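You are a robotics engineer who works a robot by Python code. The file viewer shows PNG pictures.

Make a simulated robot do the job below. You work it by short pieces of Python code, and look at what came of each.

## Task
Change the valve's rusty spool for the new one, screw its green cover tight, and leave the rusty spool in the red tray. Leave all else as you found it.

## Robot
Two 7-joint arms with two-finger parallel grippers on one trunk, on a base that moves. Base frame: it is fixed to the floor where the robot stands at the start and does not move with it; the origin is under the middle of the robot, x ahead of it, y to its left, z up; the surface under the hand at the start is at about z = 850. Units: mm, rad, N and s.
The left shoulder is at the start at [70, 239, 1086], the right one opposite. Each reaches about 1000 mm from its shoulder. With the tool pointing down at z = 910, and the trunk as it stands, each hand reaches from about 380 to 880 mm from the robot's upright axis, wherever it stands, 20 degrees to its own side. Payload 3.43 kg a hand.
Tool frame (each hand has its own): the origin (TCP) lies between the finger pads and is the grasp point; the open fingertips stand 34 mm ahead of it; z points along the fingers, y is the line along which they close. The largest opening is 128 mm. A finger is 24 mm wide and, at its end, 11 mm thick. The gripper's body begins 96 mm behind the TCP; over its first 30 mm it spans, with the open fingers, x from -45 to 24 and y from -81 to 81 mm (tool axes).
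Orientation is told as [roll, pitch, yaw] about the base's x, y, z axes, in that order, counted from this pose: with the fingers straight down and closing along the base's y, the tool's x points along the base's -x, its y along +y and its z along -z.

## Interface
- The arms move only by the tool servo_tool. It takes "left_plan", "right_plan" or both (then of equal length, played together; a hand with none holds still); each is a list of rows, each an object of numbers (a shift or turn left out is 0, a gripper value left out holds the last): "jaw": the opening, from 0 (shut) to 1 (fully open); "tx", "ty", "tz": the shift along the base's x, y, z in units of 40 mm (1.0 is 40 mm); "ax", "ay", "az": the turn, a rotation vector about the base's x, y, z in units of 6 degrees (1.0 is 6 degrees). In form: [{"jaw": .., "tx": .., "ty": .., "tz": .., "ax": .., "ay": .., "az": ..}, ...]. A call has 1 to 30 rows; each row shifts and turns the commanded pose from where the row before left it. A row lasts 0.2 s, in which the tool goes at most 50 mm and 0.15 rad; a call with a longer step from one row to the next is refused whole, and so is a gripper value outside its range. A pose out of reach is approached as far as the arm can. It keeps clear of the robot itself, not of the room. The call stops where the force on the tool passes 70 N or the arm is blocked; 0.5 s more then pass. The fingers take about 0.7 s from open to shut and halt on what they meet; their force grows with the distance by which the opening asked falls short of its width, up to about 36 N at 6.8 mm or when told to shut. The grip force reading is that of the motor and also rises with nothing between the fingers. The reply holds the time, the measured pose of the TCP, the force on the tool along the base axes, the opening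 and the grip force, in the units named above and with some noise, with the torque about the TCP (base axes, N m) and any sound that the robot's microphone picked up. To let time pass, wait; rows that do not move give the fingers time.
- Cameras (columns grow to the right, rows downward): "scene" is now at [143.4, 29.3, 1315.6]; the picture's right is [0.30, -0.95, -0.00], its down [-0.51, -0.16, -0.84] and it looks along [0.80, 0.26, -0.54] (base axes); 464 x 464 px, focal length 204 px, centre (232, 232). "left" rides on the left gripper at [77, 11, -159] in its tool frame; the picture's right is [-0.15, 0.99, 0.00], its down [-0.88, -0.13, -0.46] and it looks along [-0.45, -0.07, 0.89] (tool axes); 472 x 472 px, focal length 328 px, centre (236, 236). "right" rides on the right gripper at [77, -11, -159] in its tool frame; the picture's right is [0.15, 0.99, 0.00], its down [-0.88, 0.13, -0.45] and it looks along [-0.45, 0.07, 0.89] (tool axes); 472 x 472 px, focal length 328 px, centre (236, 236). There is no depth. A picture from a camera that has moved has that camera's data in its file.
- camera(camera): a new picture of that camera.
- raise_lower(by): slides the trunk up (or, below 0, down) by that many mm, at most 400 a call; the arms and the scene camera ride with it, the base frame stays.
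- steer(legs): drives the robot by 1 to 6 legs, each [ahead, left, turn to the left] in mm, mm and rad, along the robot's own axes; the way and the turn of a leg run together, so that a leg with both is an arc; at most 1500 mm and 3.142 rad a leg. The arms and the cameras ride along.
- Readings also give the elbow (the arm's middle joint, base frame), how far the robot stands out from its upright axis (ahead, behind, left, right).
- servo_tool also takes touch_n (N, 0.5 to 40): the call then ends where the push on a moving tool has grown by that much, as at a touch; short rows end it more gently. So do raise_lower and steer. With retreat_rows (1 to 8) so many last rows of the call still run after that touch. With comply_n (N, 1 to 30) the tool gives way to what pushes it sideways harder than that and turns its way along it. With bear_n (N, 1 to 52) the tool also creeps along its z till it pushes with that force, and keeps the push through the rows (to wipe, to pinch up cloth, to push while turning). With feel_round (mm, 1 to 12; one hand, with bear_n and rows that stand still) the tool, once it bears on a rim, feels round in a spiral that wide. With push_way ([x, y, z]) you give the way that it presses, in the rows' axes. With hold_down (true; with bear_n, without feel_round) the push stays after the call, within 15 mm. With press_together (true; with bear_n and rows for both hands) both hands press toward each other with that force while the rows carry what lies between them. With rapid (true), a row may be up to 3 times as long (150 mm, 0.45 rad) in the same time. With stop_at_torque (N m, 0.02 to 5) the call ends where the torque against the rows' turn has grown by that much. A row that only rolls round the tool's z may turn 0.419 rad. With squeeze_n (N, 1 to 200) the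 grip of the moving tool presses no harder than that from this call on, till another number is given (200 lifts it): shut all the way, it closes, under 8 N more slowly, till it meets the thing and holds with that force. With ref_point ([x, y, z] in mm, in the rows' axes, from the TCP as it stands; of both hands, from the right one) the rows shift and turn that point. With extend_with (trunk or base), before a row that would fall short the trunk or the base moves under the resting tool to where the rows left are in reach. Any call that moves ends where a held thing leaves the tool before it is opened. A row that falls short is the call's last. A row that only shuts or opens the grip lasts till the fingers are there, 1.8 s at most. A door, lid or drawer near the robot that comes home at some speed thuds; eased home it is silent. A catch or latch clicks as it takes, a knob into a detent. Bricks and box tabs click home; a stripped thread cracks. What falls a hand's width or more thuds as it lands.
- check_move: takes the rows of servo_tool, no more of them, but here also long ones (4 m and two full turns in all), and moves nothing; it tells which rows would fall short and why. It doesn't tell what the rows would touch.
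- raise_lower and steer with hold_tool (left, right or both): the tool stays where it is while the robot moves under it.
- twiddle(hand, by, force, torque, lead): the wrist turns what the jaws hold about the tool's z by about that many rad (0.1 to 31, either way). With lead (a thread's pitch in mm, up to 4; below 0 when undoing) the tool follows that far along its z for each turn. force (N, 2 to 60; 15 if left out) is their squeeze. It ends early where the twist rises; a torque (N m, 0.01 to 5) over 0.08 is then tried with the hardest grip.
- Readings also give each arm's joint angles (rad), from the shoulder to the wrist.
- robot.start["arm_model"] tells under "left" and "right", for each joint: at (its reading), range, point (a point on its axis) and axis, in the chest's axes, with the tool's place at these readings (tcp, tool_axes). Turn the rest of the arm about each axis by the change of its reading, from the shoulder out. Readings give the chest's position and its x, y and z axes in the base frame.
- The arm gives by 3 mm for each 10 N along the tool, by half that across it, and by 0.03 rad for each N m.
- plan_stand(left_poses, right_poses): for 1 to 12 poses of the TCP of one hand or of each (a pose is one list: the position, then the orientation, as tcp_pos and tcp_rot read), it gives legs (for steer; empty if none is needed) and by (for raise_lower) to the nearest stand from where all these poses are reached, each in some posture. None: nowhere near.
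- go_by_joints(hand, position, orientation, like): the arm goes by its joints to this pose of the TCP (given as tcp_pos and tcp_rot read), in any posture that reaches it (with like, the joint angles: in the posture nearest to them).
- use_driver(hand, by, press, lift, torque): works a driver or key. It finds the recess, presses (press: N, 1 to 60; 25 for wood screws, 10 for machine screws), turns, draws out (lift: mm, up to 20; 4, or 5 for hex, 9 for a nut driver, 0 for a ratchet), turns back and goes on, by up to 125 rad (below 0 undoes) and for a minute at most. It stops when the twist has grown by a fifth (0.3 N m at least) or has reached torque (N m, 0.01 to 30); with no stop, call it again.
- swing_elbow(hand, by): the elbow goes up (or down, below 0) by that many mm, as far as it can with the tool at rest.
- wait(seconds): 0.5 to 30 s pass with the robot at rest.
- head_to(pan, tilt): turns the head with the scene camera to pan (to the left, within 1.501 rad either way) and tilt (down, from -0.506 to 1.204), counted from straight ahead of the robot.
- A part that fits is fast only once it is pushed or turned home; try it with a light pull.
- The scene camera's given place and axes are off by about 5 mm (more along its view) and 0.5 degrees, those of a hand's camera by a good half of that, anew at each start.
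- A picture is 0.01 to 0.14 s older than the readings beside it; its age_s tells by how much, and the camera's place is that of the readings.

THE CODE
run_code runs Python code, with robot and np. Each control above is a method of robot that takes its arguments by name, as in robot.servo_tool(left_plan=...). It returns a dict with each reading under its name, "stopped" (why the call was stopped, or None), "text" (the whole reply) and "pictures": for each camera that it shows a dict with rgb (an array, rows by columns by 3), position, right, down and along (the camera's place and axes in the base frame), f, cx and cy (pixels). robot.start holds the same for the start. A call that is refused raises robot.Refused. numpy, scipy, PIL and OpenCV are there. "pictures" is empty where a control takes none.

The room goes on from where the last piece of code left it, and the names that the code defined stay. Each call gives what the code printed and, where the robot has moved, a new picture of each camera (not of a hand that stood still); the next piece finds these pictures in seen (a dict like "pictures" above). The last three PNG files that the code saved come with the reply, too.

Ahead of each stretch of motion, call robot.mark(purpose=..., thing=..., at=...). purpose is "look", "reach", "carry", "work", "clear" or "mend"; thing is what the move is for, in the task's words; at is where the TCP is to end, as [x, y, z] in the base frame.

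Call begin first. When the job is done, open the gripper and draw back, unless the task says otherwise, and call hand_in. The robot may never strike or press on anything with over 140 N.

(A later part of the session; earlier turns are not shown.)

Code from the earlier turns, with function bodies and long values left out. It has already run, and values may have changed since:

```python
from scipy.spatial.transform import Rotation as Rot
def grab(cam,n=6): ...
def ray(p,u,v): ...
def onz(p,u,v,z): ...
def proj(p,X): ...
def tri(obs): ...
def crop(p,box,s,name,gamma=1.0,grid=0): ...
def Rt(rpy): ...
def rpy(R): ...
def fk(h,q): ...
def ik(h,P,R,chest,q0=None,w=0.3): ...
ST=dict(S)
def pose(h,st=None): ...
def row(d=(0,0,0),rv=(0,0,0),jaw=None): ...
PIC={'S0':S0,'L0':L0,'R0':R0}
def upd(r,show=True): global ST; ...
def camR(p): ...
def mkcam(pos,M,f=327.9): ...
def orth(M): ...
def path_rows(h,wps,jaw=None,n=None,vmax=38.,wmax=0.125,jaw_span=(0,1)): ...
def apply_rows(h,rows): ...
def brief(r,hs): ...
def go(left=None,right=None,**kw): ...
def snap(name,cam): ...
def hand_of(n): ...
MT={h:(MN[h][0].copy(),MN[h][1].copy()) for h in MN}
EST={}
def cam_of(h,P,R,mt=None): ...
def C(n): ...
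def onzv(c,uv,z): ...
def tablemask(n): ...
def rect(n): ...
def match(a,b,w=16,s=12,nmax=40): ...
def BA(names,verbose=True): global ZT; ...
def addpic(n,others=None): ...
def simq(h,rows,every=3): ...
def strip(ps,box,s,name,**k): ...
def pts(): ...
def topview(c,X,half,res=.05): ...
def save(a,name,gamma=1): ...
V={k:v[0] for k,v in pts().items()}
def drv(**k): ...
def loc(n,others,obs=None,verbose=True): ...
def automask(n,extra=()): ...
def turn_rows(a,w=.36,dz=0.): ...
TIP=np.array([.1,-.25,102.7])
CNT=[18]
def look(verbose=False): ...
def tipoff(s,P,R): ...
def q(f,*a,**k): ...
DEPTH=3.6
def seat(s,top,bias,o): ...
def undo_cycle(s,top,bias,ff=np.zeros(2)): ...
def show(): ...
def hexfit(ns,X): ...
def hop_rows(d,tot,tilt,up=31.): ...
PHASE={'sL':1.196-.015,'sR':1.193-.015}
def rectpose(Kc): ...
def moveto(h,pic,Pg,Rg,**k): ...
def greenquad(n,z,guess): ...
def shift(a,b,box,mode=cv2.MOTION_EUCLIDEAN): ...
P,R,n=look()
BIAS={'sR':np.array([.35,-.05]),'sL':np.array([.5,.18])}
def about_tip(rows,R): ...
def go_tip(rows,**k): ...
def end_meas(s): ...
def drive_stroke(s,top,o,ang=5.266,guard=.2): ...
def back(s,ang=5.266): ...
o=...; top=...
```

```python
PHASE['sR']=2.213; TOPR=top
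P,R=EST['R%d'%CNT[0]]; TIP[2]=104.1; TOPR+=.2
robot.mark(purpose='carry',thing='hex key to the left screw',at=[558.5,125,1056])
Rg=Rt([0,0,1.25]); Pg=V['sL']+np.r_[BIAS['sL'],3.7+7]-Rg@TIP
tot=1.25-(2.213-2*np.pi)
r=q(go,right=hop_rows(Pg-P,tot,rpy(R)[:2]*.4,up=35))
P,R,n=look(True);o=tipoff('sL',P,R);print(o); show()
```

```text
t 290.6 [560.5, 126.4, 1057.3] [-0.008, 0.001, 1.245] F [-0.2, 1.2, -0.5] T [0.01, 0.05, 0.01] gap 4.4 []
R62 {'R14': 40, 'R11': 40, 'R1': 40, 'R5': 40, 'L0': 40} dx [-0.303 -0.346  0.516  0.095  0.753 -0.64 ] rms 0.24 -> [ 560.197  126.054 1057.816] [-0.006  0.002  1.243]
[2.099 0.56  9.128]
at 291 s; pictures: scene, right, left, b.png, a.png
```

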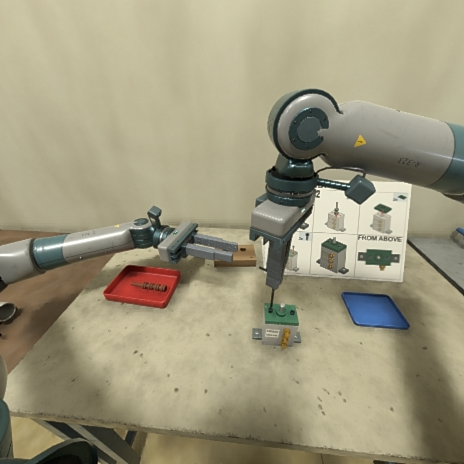

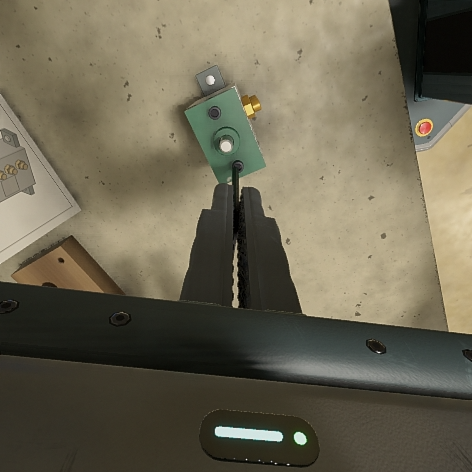

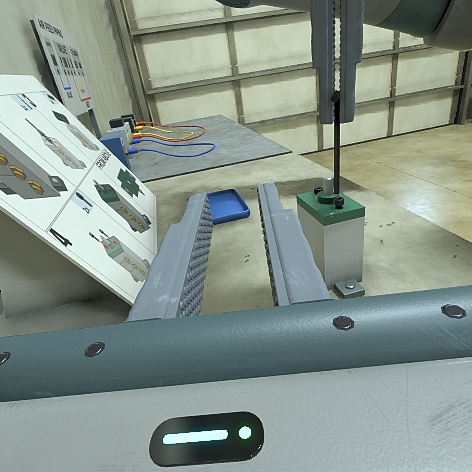

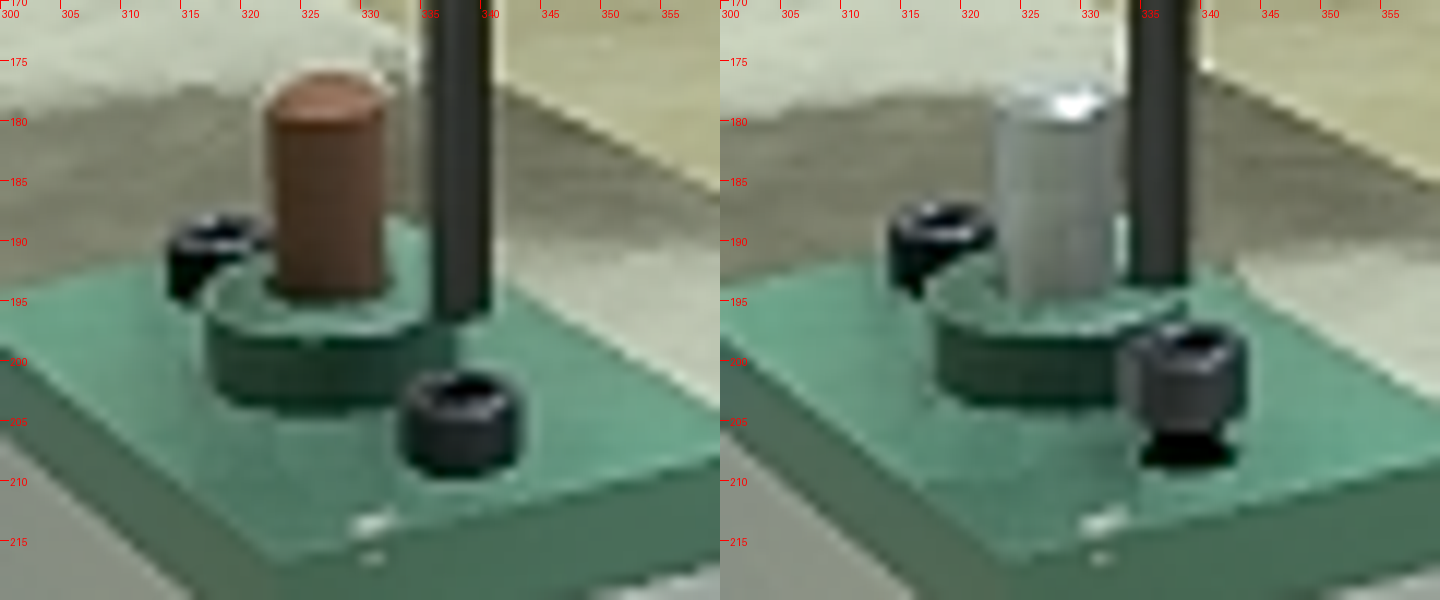

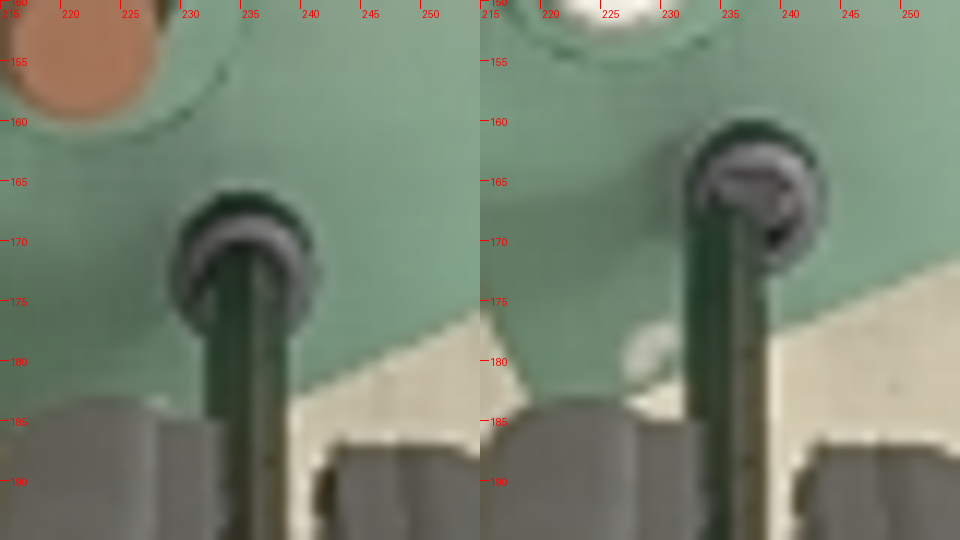

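```python
robot.mark(purpose='work',thing='left screw of the green cover',at=[558,124,1045])
def drive_stroke(s,top,o,ang=5.266,guard=.2,bias=None,pre=0.):
    ok,o=seat(s,top,BIAS[s] if bias is None else bias,o)
    if top-o[2]<.8: return None,None
    pre=min(pre,max(TIP[0],0)); d=Rt([0,0,ST['right_tcp_rot'][2]])@[pre,0,0]; TIP[0]-=pre
    r=go_tip([row([0,0,-max(0,min(1.5,DEPTH-(top-o[2])))]),row(d,[0,0,-.1])]+turn_rows(-ang+.1,.25,dz=-ang/6.28),bear_n=5,stop_at_torque=guard)
    TIP[0]+=pre
    return end_meas(s),r
top=3.7
t2,r=drive_stroke('sL',top,o,bias=np.array([.1,.25]))
for i in range(3):
    if t2 is None or r['stopped'] or top-t2<.55: print('check'); break
    top=t2; o=back('sL')
    t2,r=drive_stroke('sL',top,o,pre=.5)
show()
```

```text
t 291.9 [557.5, 125.5, 1047.5] [-0.008, -0.005, 1.243] F [0.9, -0.5, 7.9] T [0.03, -0.04, -0.01] gap 4.4 []
  seat [-0.347  0.526 -0.111] depth 3.81
  t 297.2 [556.3, 126.7, 1047.8] [-0.005, -0.003, 2.269] F [-0.1, 0.1, 4.7] T [0.01, 0.04, 0.01] gap 4.4 []
  end [-0.759  1.138 -1.005] rise 2.6 tip [3.721 0.005]
  t 300.9 [560.5, 127.0, 1056.6] [-0.006, 0.003, 1.248] F [-0.1, -0.2, -0.9] T [0.0, -0.01, 0.03] gap 4.4 []
  above [ 0.706 -0.015  6.677]
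  t 302.0 [558.8, 126.1, 1046.5] [-0.003, -0.004, 1.247] F [0.4, 1.7, 2.5] T [0.13, 0.03, -0.01] gap 4.4 []
  seat [ 0.182  0.471 -1.099] depth 3.69
  t 307.4 [555.6, 125.5, 1046.6] [-0.004, -0.006, 2.275] F [-0.4, 0.4, 5.7] T [0.02, 0.1, 0.02] gap 4.4 []
  end [ 0.003  0.526 -1.957] rise 1.64 tip [ 3.843 -0.047]
  t 311.1 [559.9, 126.9, 1055.0] [-0.006, 0.004, 1.251] F [0.4, 0.1, 0.1] T [0.0, 0.0, 0.03] gap 4.4 []
  above [ 0.786 -0.484  5.545]
  t 312.3 [559.0, 127.3, 1045.8] [-0.003, 0.0, 1.247] F [-1.2, 0.0, 2.6] T [0.03, 0.11, -0.02] gap 4.4 []
  seat [ 0.414  0.163 -1.962] depth 3.6
  t 317.9 [555.8, 125.9, 1045.7] [-0.004, -0.001, 2.269] F [-0.6, 1.6, 4.9] T [0.01, 0.12, -0.01] gap 4.4 []
  end [ 0.516  0.533 -2.788] rise 0.81 tip [3.927 0.238]
  t 321.4 [559.0, 126.6, 1054.7] [-0.005, 0.003, 1.25] F [0.0, 0.0, -0.1] T [0.0, -0.01, -0.02] gap 4.4 []
  above [ 0.358 -0.85   4.865]
  t 322.6 [558.8, 128.9, 1045.7] [-0.001, 0.002, 1.247] F [-1.1, -1.1, 4.6] T [0.03, 0.13, 0.02] gap 4.4 []
  seat [ 0.354  0.216 -2.861] depth 3.67
  t 328.0 [556.3, 125.9, 1045.3] [0.001, 0.0, 2.273] F [-1.6, -1.1, 4.5] T [-0.01, 0.13, 0.05] gap 4.4 []
  end [ 0.538  0.183 -3.674] rise -0.07 tip [3.827 0.198]
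at 328 s; pictures: scene, right, left, b.png, a.png
```

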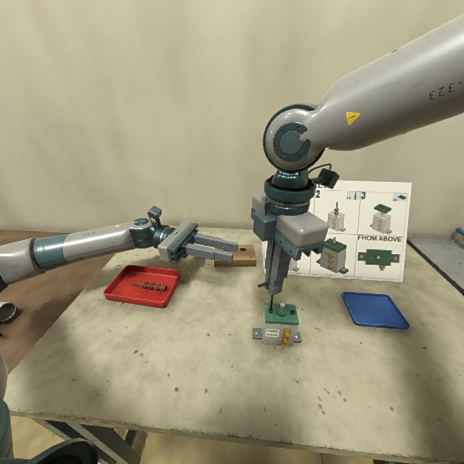

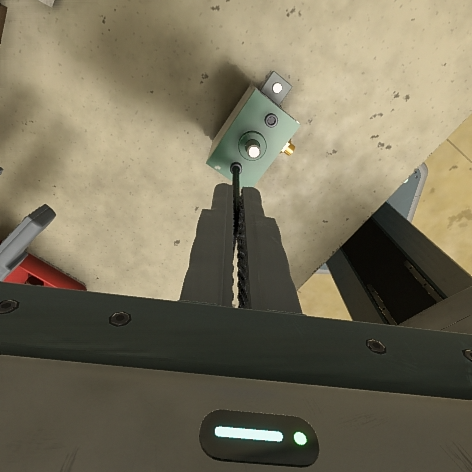

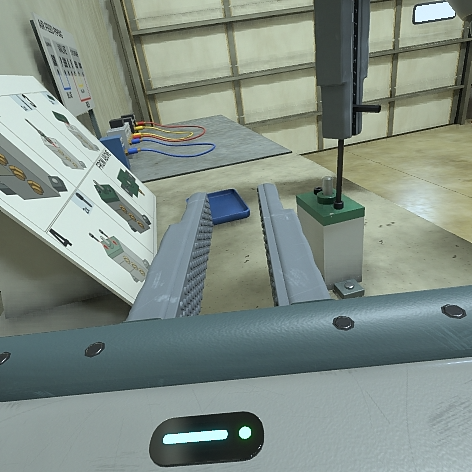

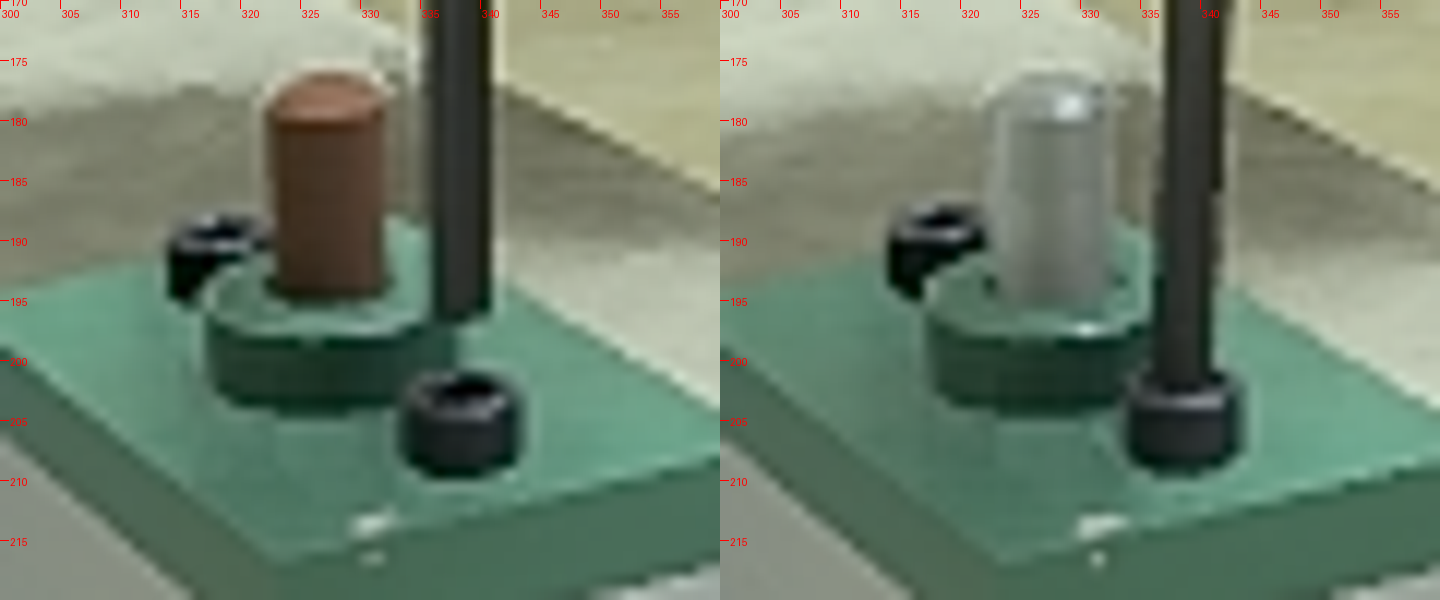

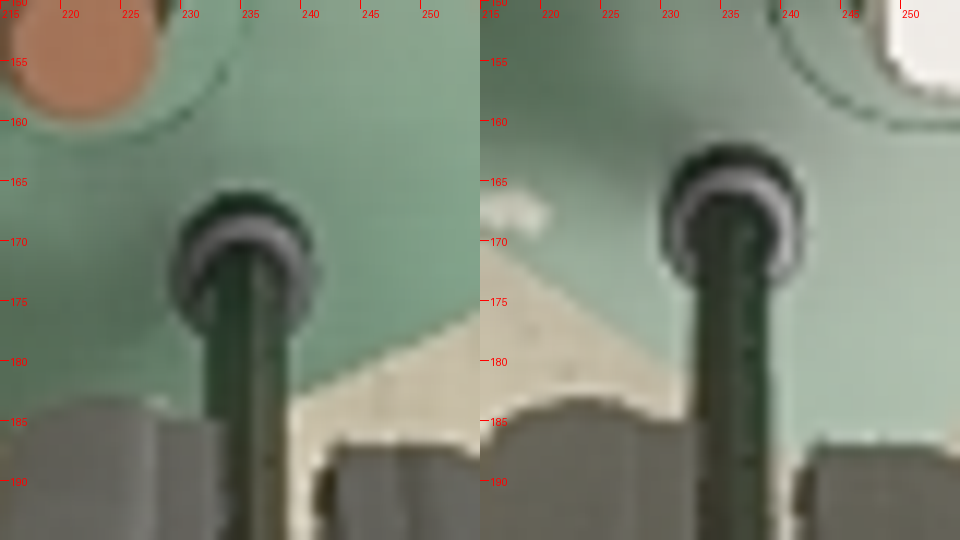

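```python
top=t2; o=back('sL',4.22)
ok,o=seat('sL',top,BIAS['sL'],o)
if ok:
    r=go_tip([row([0,0,-max(0,min(1.5,DEPTH-(top-o[2])))])]+[row([0,0,-.02],[0,0,-.13])]*29,bear_n=6,stop_at_torque=.1)
    end_meas('sL')
show()
```

```text
t 331.2 [562.3, 122.7, 1051.1] [-0.007, -0.001, 0.205] F [0.4, -0.6, 0.0] T [-0.01, 0.0, -0.01] gap 4.4 []
  above [ 0.808 -1.253  3.184]
  t 332.4 [562.3, 125.6, 1044.9] [-0.006, 0.001, 0.203] F [-1.3, -0.3, 3.2] T [0.01, 0.12, -0.02] gap 4.4 []
  seat [ 0.112  0.477 -3.671] depth 3.6
  t 339.0 [554.2, 125.4, 1044.4] [-0.002, 0.005, 2.724] F [1.0, -2.7, 5.4] T [-0.22, -0.02, -0.02] gap 4.4 []
  end [ 0.849  0.728 -4.285] rise -0.68 tip [3.736 0.831]
at 339 s; pictures: scene, right, b.png, a.png
```

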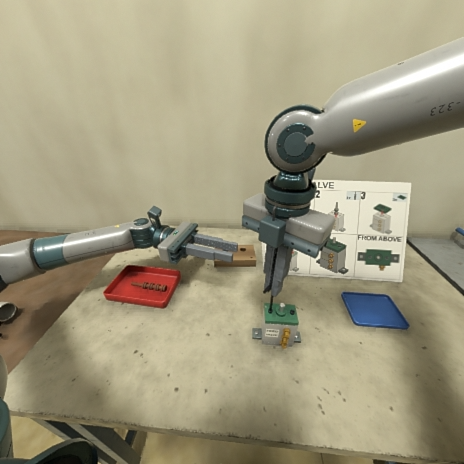

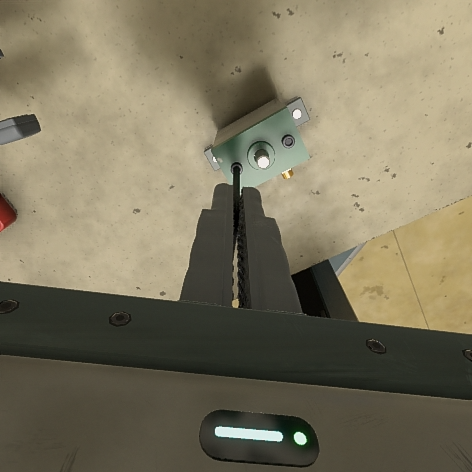

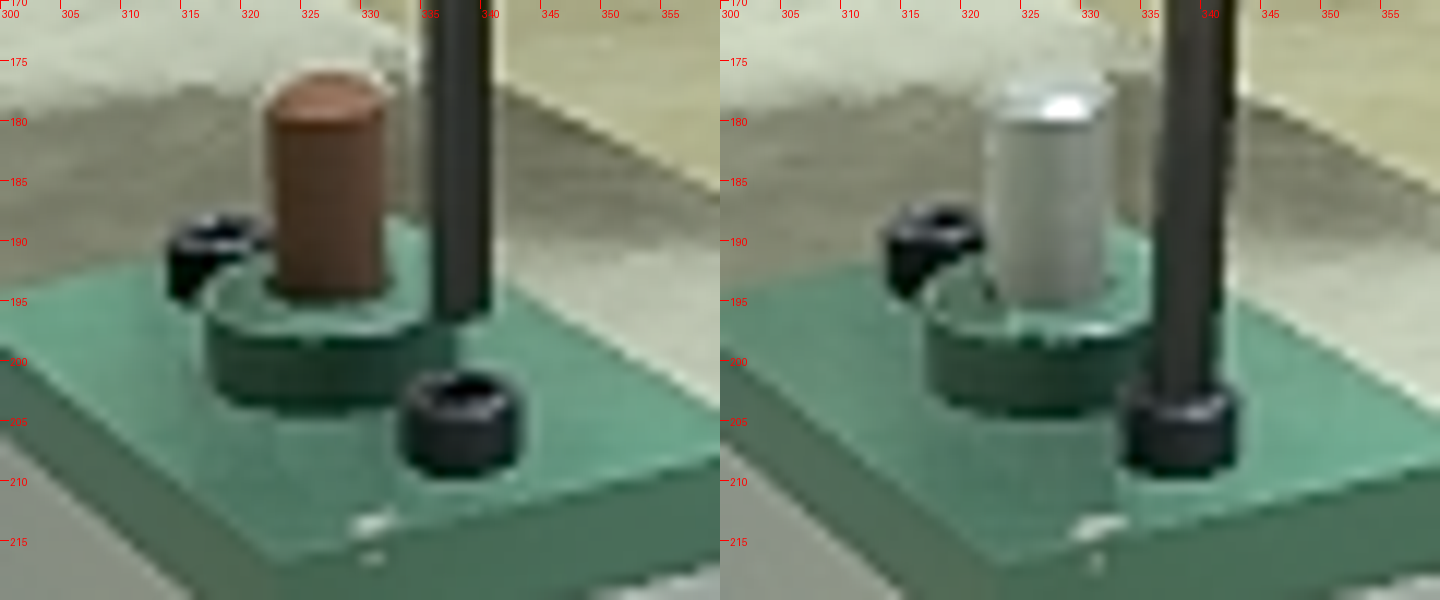

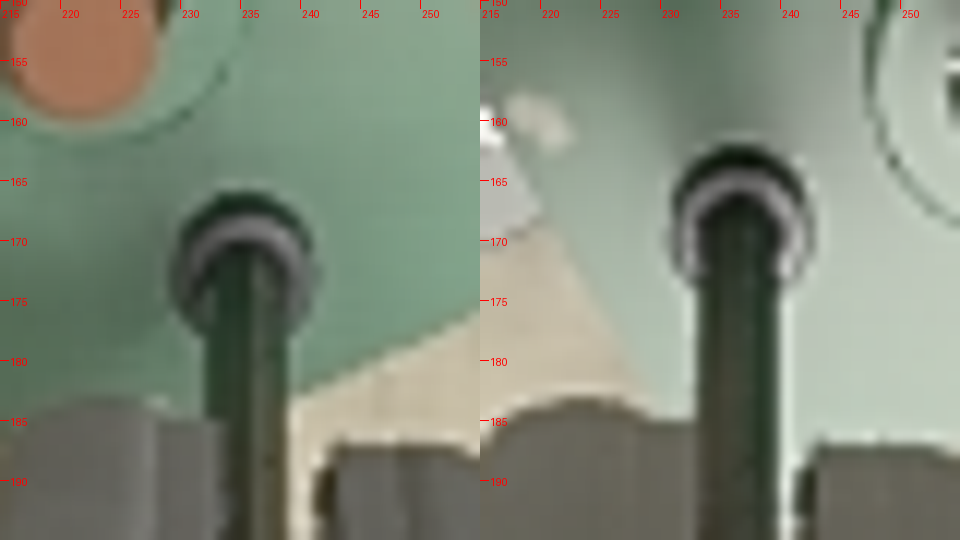

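```python
TIP[1]=.3
r=go_tip([row([.2,-.9,0],[0,0,-.05])]+[row([0,0,-.01],[0,0,-.07])]*16,bear_n=6,stop_at_torque=.1)
print(r['text'].split('\n')[-3:]); end_meas('sL'); show()
```

```text
t 342.0 [555.9, 127.4, 1043.2] [-0.004, -0.001, 1.979] F [-0.5, 0.1, -0.9] T [0.05, 0.05, 0.01] gap 4.4 ['stopped in row 12 (right hand): the torque grew by the amount asked; the commanded pose is now the measured one']
['chest axes: [[1.0, -0.0014, -0.0033], [0.0014, 1.0, -0.0018], [0.0033, 0.0018, 1.0]]', 'head pan, tilt: [0.309, 0.567]', 'stopped in row 12 (right hand): the torque grew by the amount asked; the commanded pose is now the measured one']
  end [ 0.575  0.152 -4.361] rise -0.76 tip [3.71  0.358]
at 342 s; pictures: scene, right, left, b.png, a.png
```

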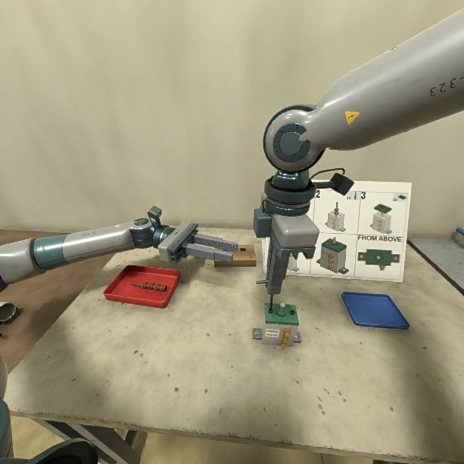

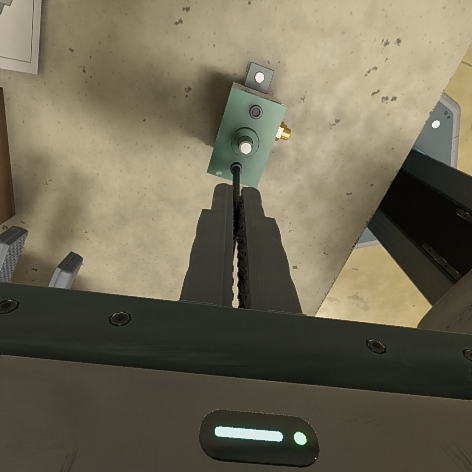

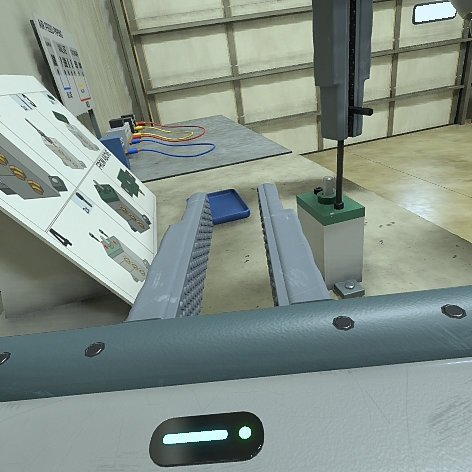

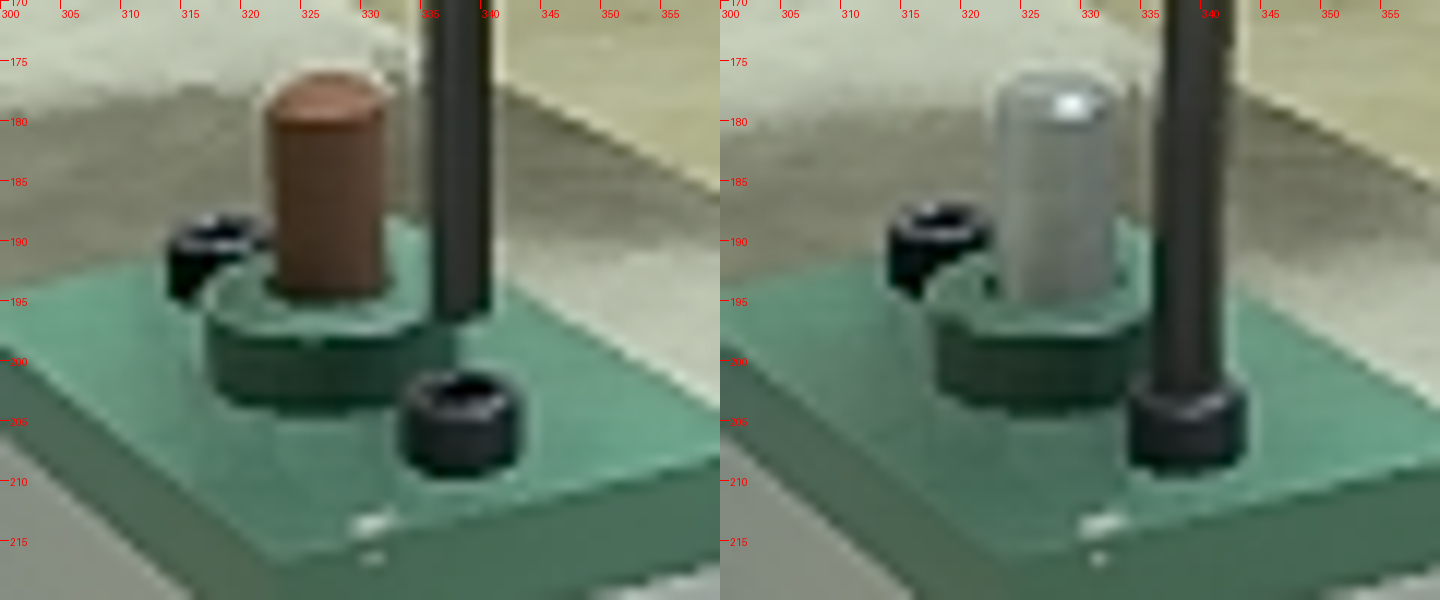

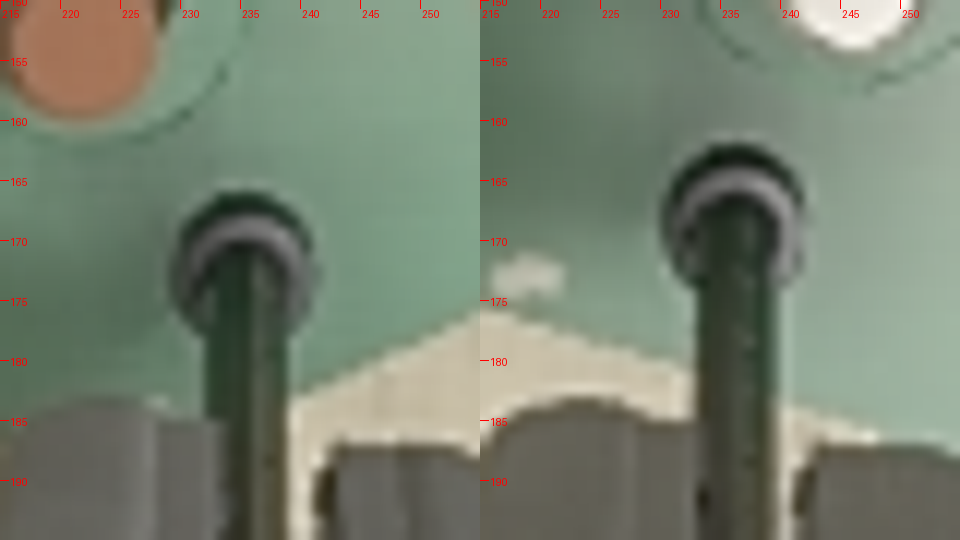

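```python
def tighten(goal=.55,step=.05,nmax=8):
    for i in range(nmax):
        r=go_tip([row(rv=[0,0,-step])],bear_n=7)
        if r['right_wrist_torque'][2]>=goal or r['right_finger_gap']>5.6 or r['stopped'] or 'heard' in r['text']: break
    print([l for l in r['text'].split('\n') if 'allow' in l]); return r
r=tighten()
```

```text
t 342.7 [556.1, 127.8, 1043.2] [-0.003, 0.002, 1.935] F [-0.7, -1.6, 7.1] T [-0.08, -0.01, 0.11] gap 4.4 []
  t 343.4 [557.0, 127.7, 1044.5] [0.003, 0.002, 1.887] F [-1.0, 0.2, 7.8] T [-0.02, 0.05, 0.14] gap 4.4 []
  t 344.1 [557.0, 127.3, 1044.5] [0.002, -0.001, 1.839] F [-0.4, -1.1, 7.3] T [0.02, 0.12, 0.18] gap 4.4 []
  t 344.9 [558.3, 125.4, 1043.1] [-0.003, -0.003, 1.784] F [-0.7, -0.8, 7.3] T [0.07, 0.1, 0.23] gap 4.4 []
  t 345.5 [558.6, 125.1, 1043.1] [-0.002, -0.007, 1.74] F [0.4, -2.1, 6.8] T [0.05, 0.02, 0.23] gap 4.4 []
  t 346.3 [558.7, 125.7, 1043.1] [-0.002, 0.0, 1.689] F [-0.6, -2.1, 4.6] T [0.04, 0.02, 0.27] gap 4.4 []
  t 346.9 [558.3, 127.7, 1044.4] [0.0, -0.005, 1.644] F [-0.4, -1.5, 8.6] T [0.11, 0.01, 0.28] gap 4.4 []
  t 347.6 [558.4, 127.9, 1044.4] [-0.004, -0.002, 1.591] F [-1.0, -2.3, 7.3] T [0.08, -0.03, 0.34] gap 4.5 []
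["right joints allow a turn about the tool's z of: [0.873, -6.283]"]
at 348 s; pictures: scene, right, left
```

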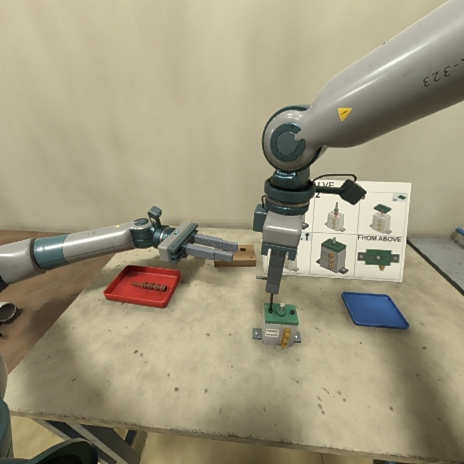

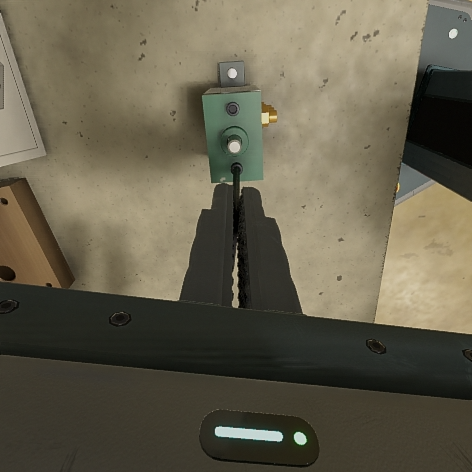

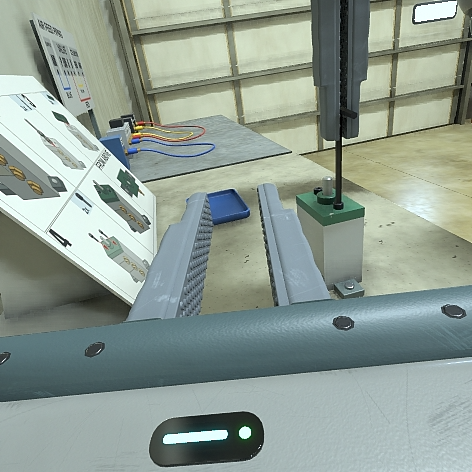

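```python
r=go_tip([row([-.3,-.4,0],[0,0,-.05])]+[row(rv=[0,0,-.05])]*2,bear_n=7)
if r['right_wrist_torque'][2]<.5 and r['right_finger_gap']<5.4: r=tighten(.5,.06,3)
end_meas('sL'); show()
```

```text
t 348.6 [558.8, 126.2, 1043.8] [-0.004, -0.009, 1.447] F [-1.2, -1.6, 7.6] T [0.13, -0.03, 0.35] gap 4.4 []
  t 349.3 [558.8, 126.2, 1043.8] [-0.007, -0.005, 1.381] F [-1.0, -1.5, 6.8] T [0.06, -0.06, 0.37] gap 4.4 []
  t 350.2 [559.2, 126.3, 1043.7] [-0.005, -0.002, 1.321] F [-1.2, -1.2, 7.3] T [0.12, -0.14, 0.48] gap 5.0 []
  t 351.0 [559.2, 126.2, 1043.7] [-0.005, -0.003, 1.264] F [-0.9, -3.4, 7.9] T [0.03, -0.16, 0.47] gap 4.9 []
["right joints allow a turn about the tool's z of: [0.524, -6.283]"]
  end [ 1.091 -0.677 -4.506] rise -0.91 tip [3.088 1.162]
at 351 s; pictures: scene, right, left, b.png, a.png
```

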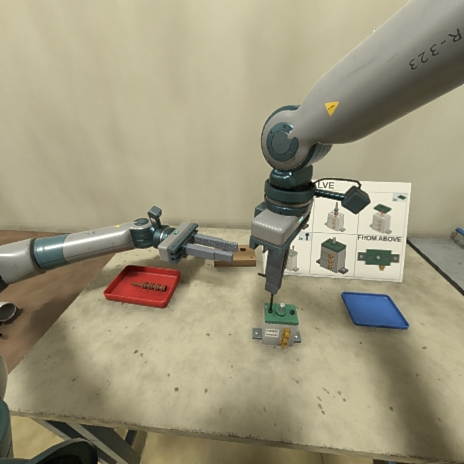

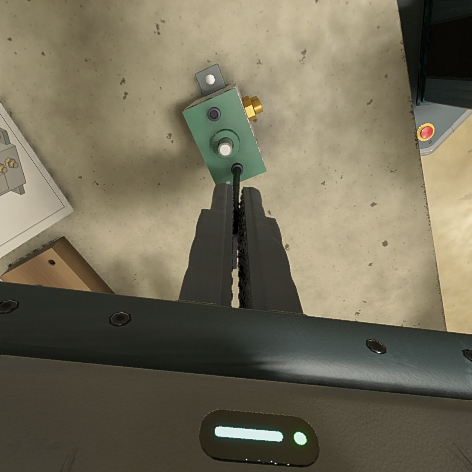

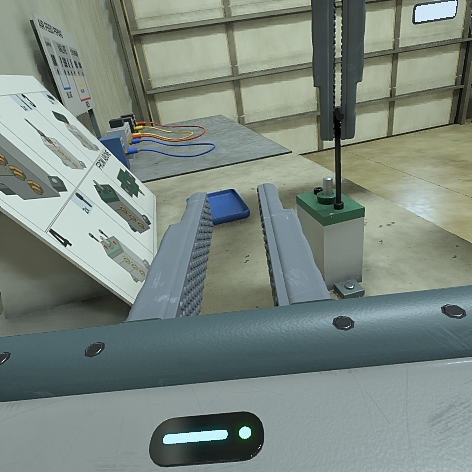

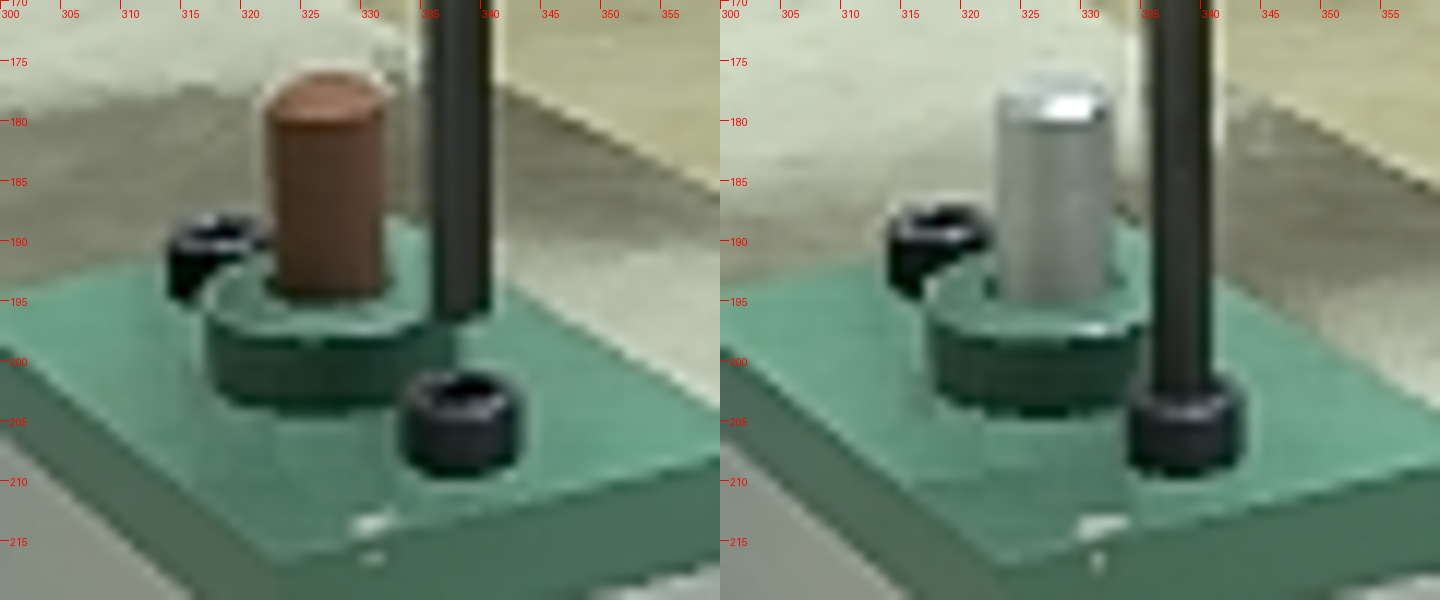

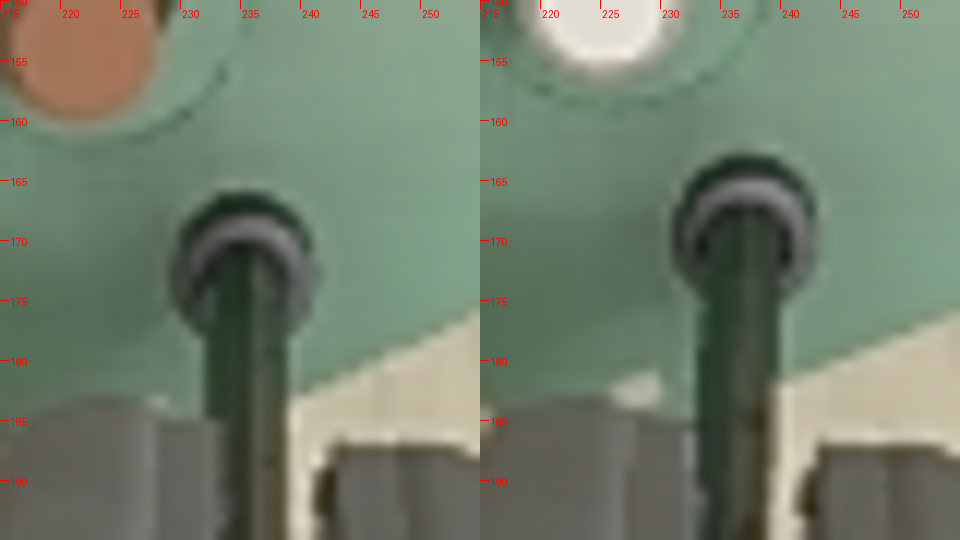

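```python
r=q(go,right=[row([0,-.4,1],[0,0,.08]),row()])
end_meas('sL'); P,R=EST['R%d'%CNT[0]]
TIP[1]=min(TIP[1],.5); TIP[2]=103.6
robot.mark(purpose='carry',thing='hex key to the right screw',at=[569.5,81.5,1054])
Rg=Rt([0,0,1.193]); Pg=V['sR']+np.r_[BIAS['sR'],.5+7.5]-Rg@TIP
tot=1.193-(rpy(R)[2]-2*np.pi); print(tot)
r=q(go,right=hop_rows(Pg-P,tot,rpy(R)[:2]*.8,up=36))
P,R,n=look(True);o=tipoff('sR',P,R);print(o); show()
```

```text
t 352.0 [558.5, 126.0, 1043.7] [-0.007, 0.0, 1.331] F [0.2, -0.7, 3.2] T [0.01, -0.05, 0.12] gap 4.5 []
  end [ 0.074 -0.597 -4.441] rise -0.84 tip [2.424 0.686]
6.143944662528423
  t 357.2 [569.6, 82.4, 1053.9] [-0.004, -0.001, 1.192] F [0.4, -0.7, 0.9] T [-0.02, 0.0, 0.01] gap 4.5 []
R80 {'R14': 40, 'R11': 40, 'R1': 40, 'R5': 40, 'L0': 40} dx [ 0.852 -0.615  1.23   0.237  0.335 -0.106] rms 0.26 -> [ 570.452   81.785 1055.13 ] [-0.003 -0.001  1.192]
[1.494 0.861 6.937]
at 357 s; pictures: scene, right, left, b.png, a.png
```

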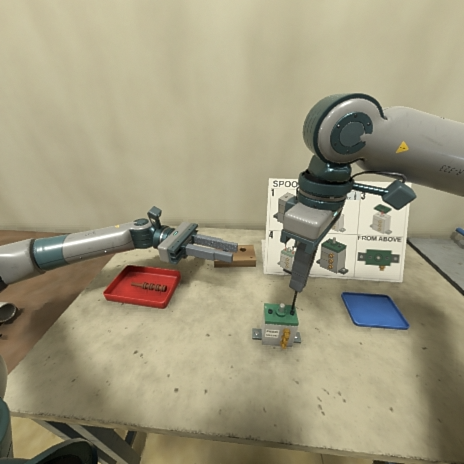

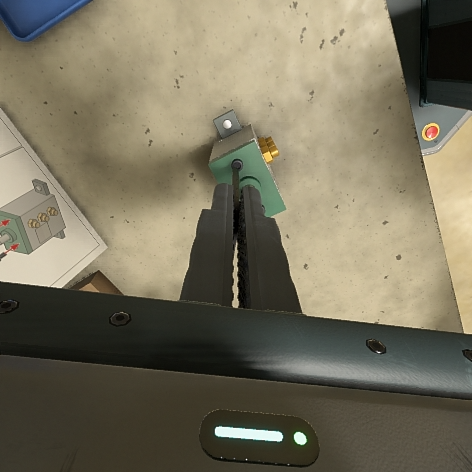

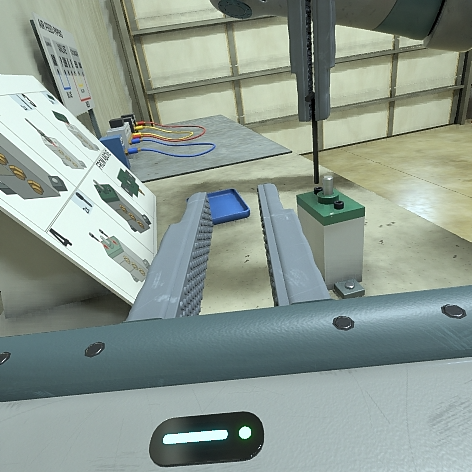

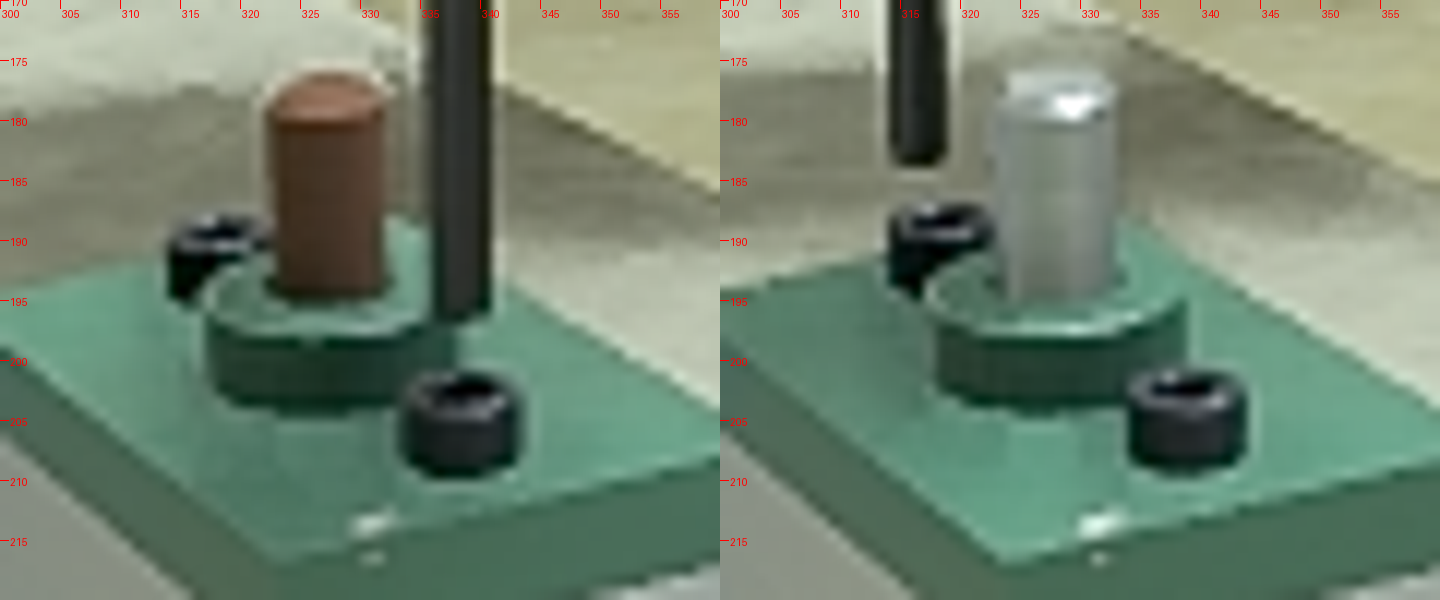

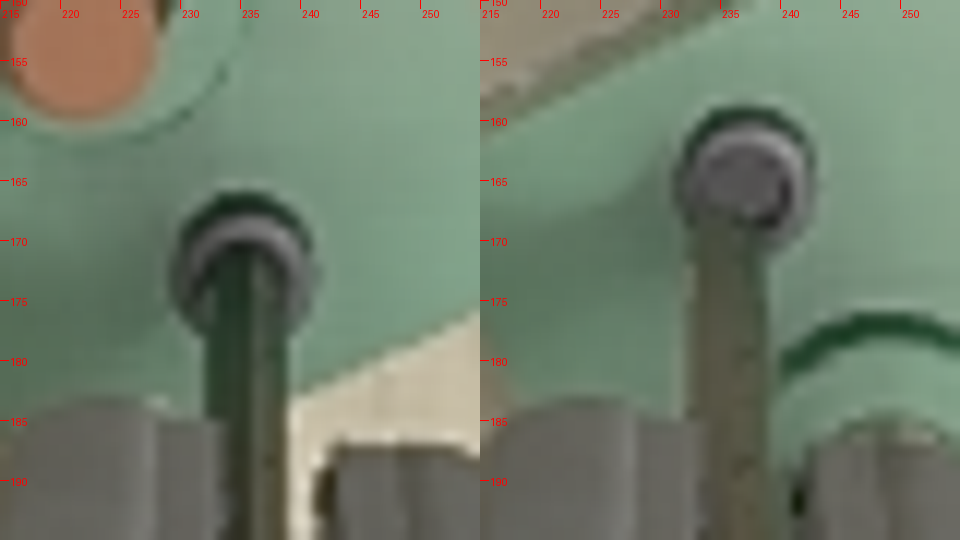

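```python
crt=mkcam(*MT['right']); tp=onzv(crt,np.array([[235.6,170.3]]),102.0)[0]; hd=onzv(crt,np.array([[237.2,165.7]]),P[2]-945.2)[0]; print(tp,hd,R@(hd-tp))
ln='L'+n; PIC[ln]['tcp']=EST['L14']; 
T_,_=tri([(C(ln),316.4,182.8),(C('R'+n),235.6,170.3)]); H_,_=tri([(C(ln),318.4,188.7),(C('R'+n),237.2,165.7)]); print(H_-T_,H_-V['sR'])
```

```text
[  2.227   0.187 102.   ] [  4.079   1.293 109.93 ] [-1.689 -1.309 -7.935]
[-1.95  -1.332 -7.649] [-0.012 -0.201  1.019]
at 357 s; pictures: none, as the robot has not moved
```

```python
TIP[:2]=[2.2,.1]; o=tipoff('sR',P,R); print(o)
robot.mark(purpose='work',thing='right screw of the green cover',at=[568.6,80.5,1044])
top=.6
ok,o=seat('sR',top,o[:2]+[-1.7,-1.25],o)
if ok:
    r=go_tip([row([0,0,-max(0,min(1.5,DEPTH-(top-o[2])))]),row(rv=[0,0,-.1])]+[row([0,0,-.035],[0,0,-.22])]*14+[row([0,0,-.015],[0,0,-.11])]*14,bear_n=6,stop_at_torque=.12)
    end_meas('sR')
show()
```

```text
[2.043 1.16  6.939]
  t 358.4 [568.6, 78.9, 1045.2] [-0.004, -0.002, 1.19] F [0.1, 0.5, 8.3] T [0.01, 0.07, 0.01] gap 4.5 []
  seat [ 0.17  -0.214 -3.131] depth 3.73
  t 364.9 [567.6, 79.2, 1043.6] [-0.001, -0.004, 2.95] F [-1.2, 0.2, -0.4] T [-0.01, 0.08, 0.03] gap 4.5 ['stopped in row 30 (right hand): the torque grew by the amount asked; the commanded pose is now the measured one']
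  end [ 0.087  0.213 -3.844] rise -0.24 tip [2.509 0.307]
at 365 s; pictures: scene, right, b.png, a.png
```

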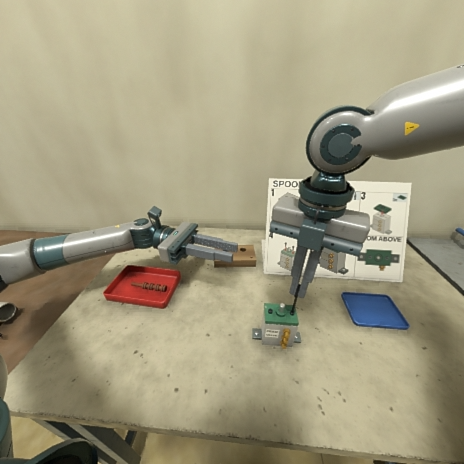

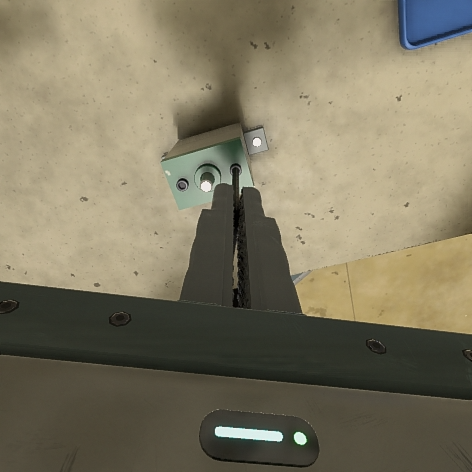

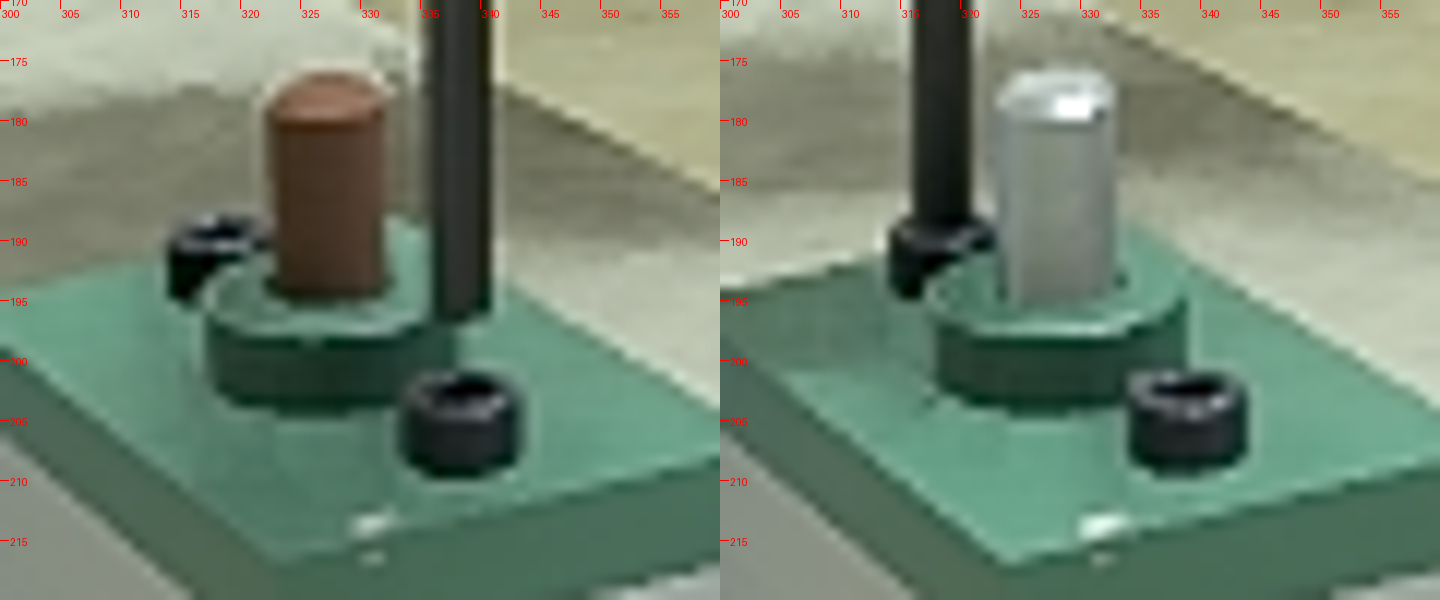

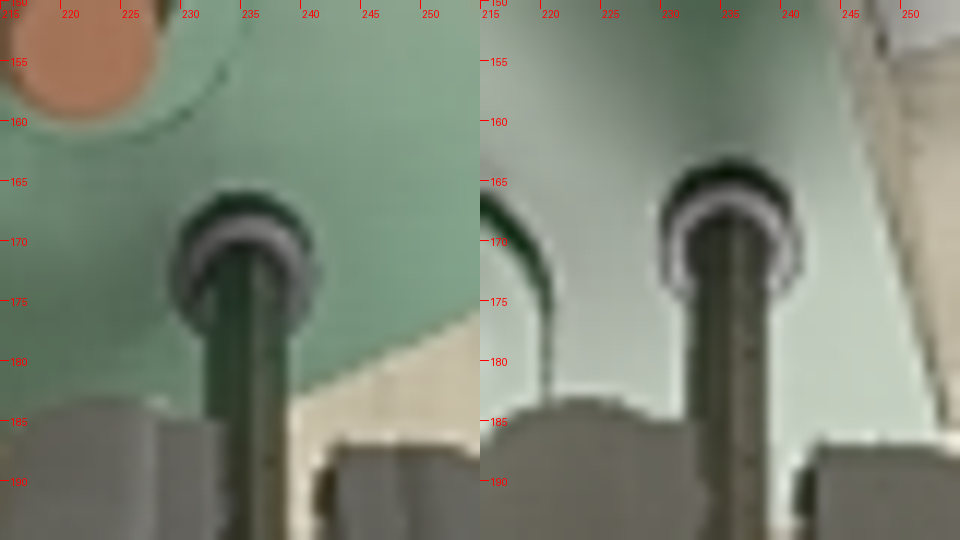

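```python
r=go_tip([row(rv=[0,0,-.06])]*11,bear_n=7)
if r['right_wrist_torque'][2]<.5 and r['right_finger_gap']<5.3: r=tighten(.5,.06,2)
show()
```

```text
t 367.7 [567.5, 80.0, 1043.9] [-0.01, -0.002, 2.309] F [2.4, -0.3, 6.5] T [0.22, -0.08, 0.45] gap 4.6 []
  t 368.4 [567.4, 80.4, 1043.9] [-0.014, 0.003, 2.248] F [1.8, -1.7, 7.4] T [0.16, 0.04, 0.55] gap 5.0 []
["right joints allow a turn about the tool's z of: [1.396, -5.76]"]
at 368 s; pictures: scene, right, left, b.png, a.png
```

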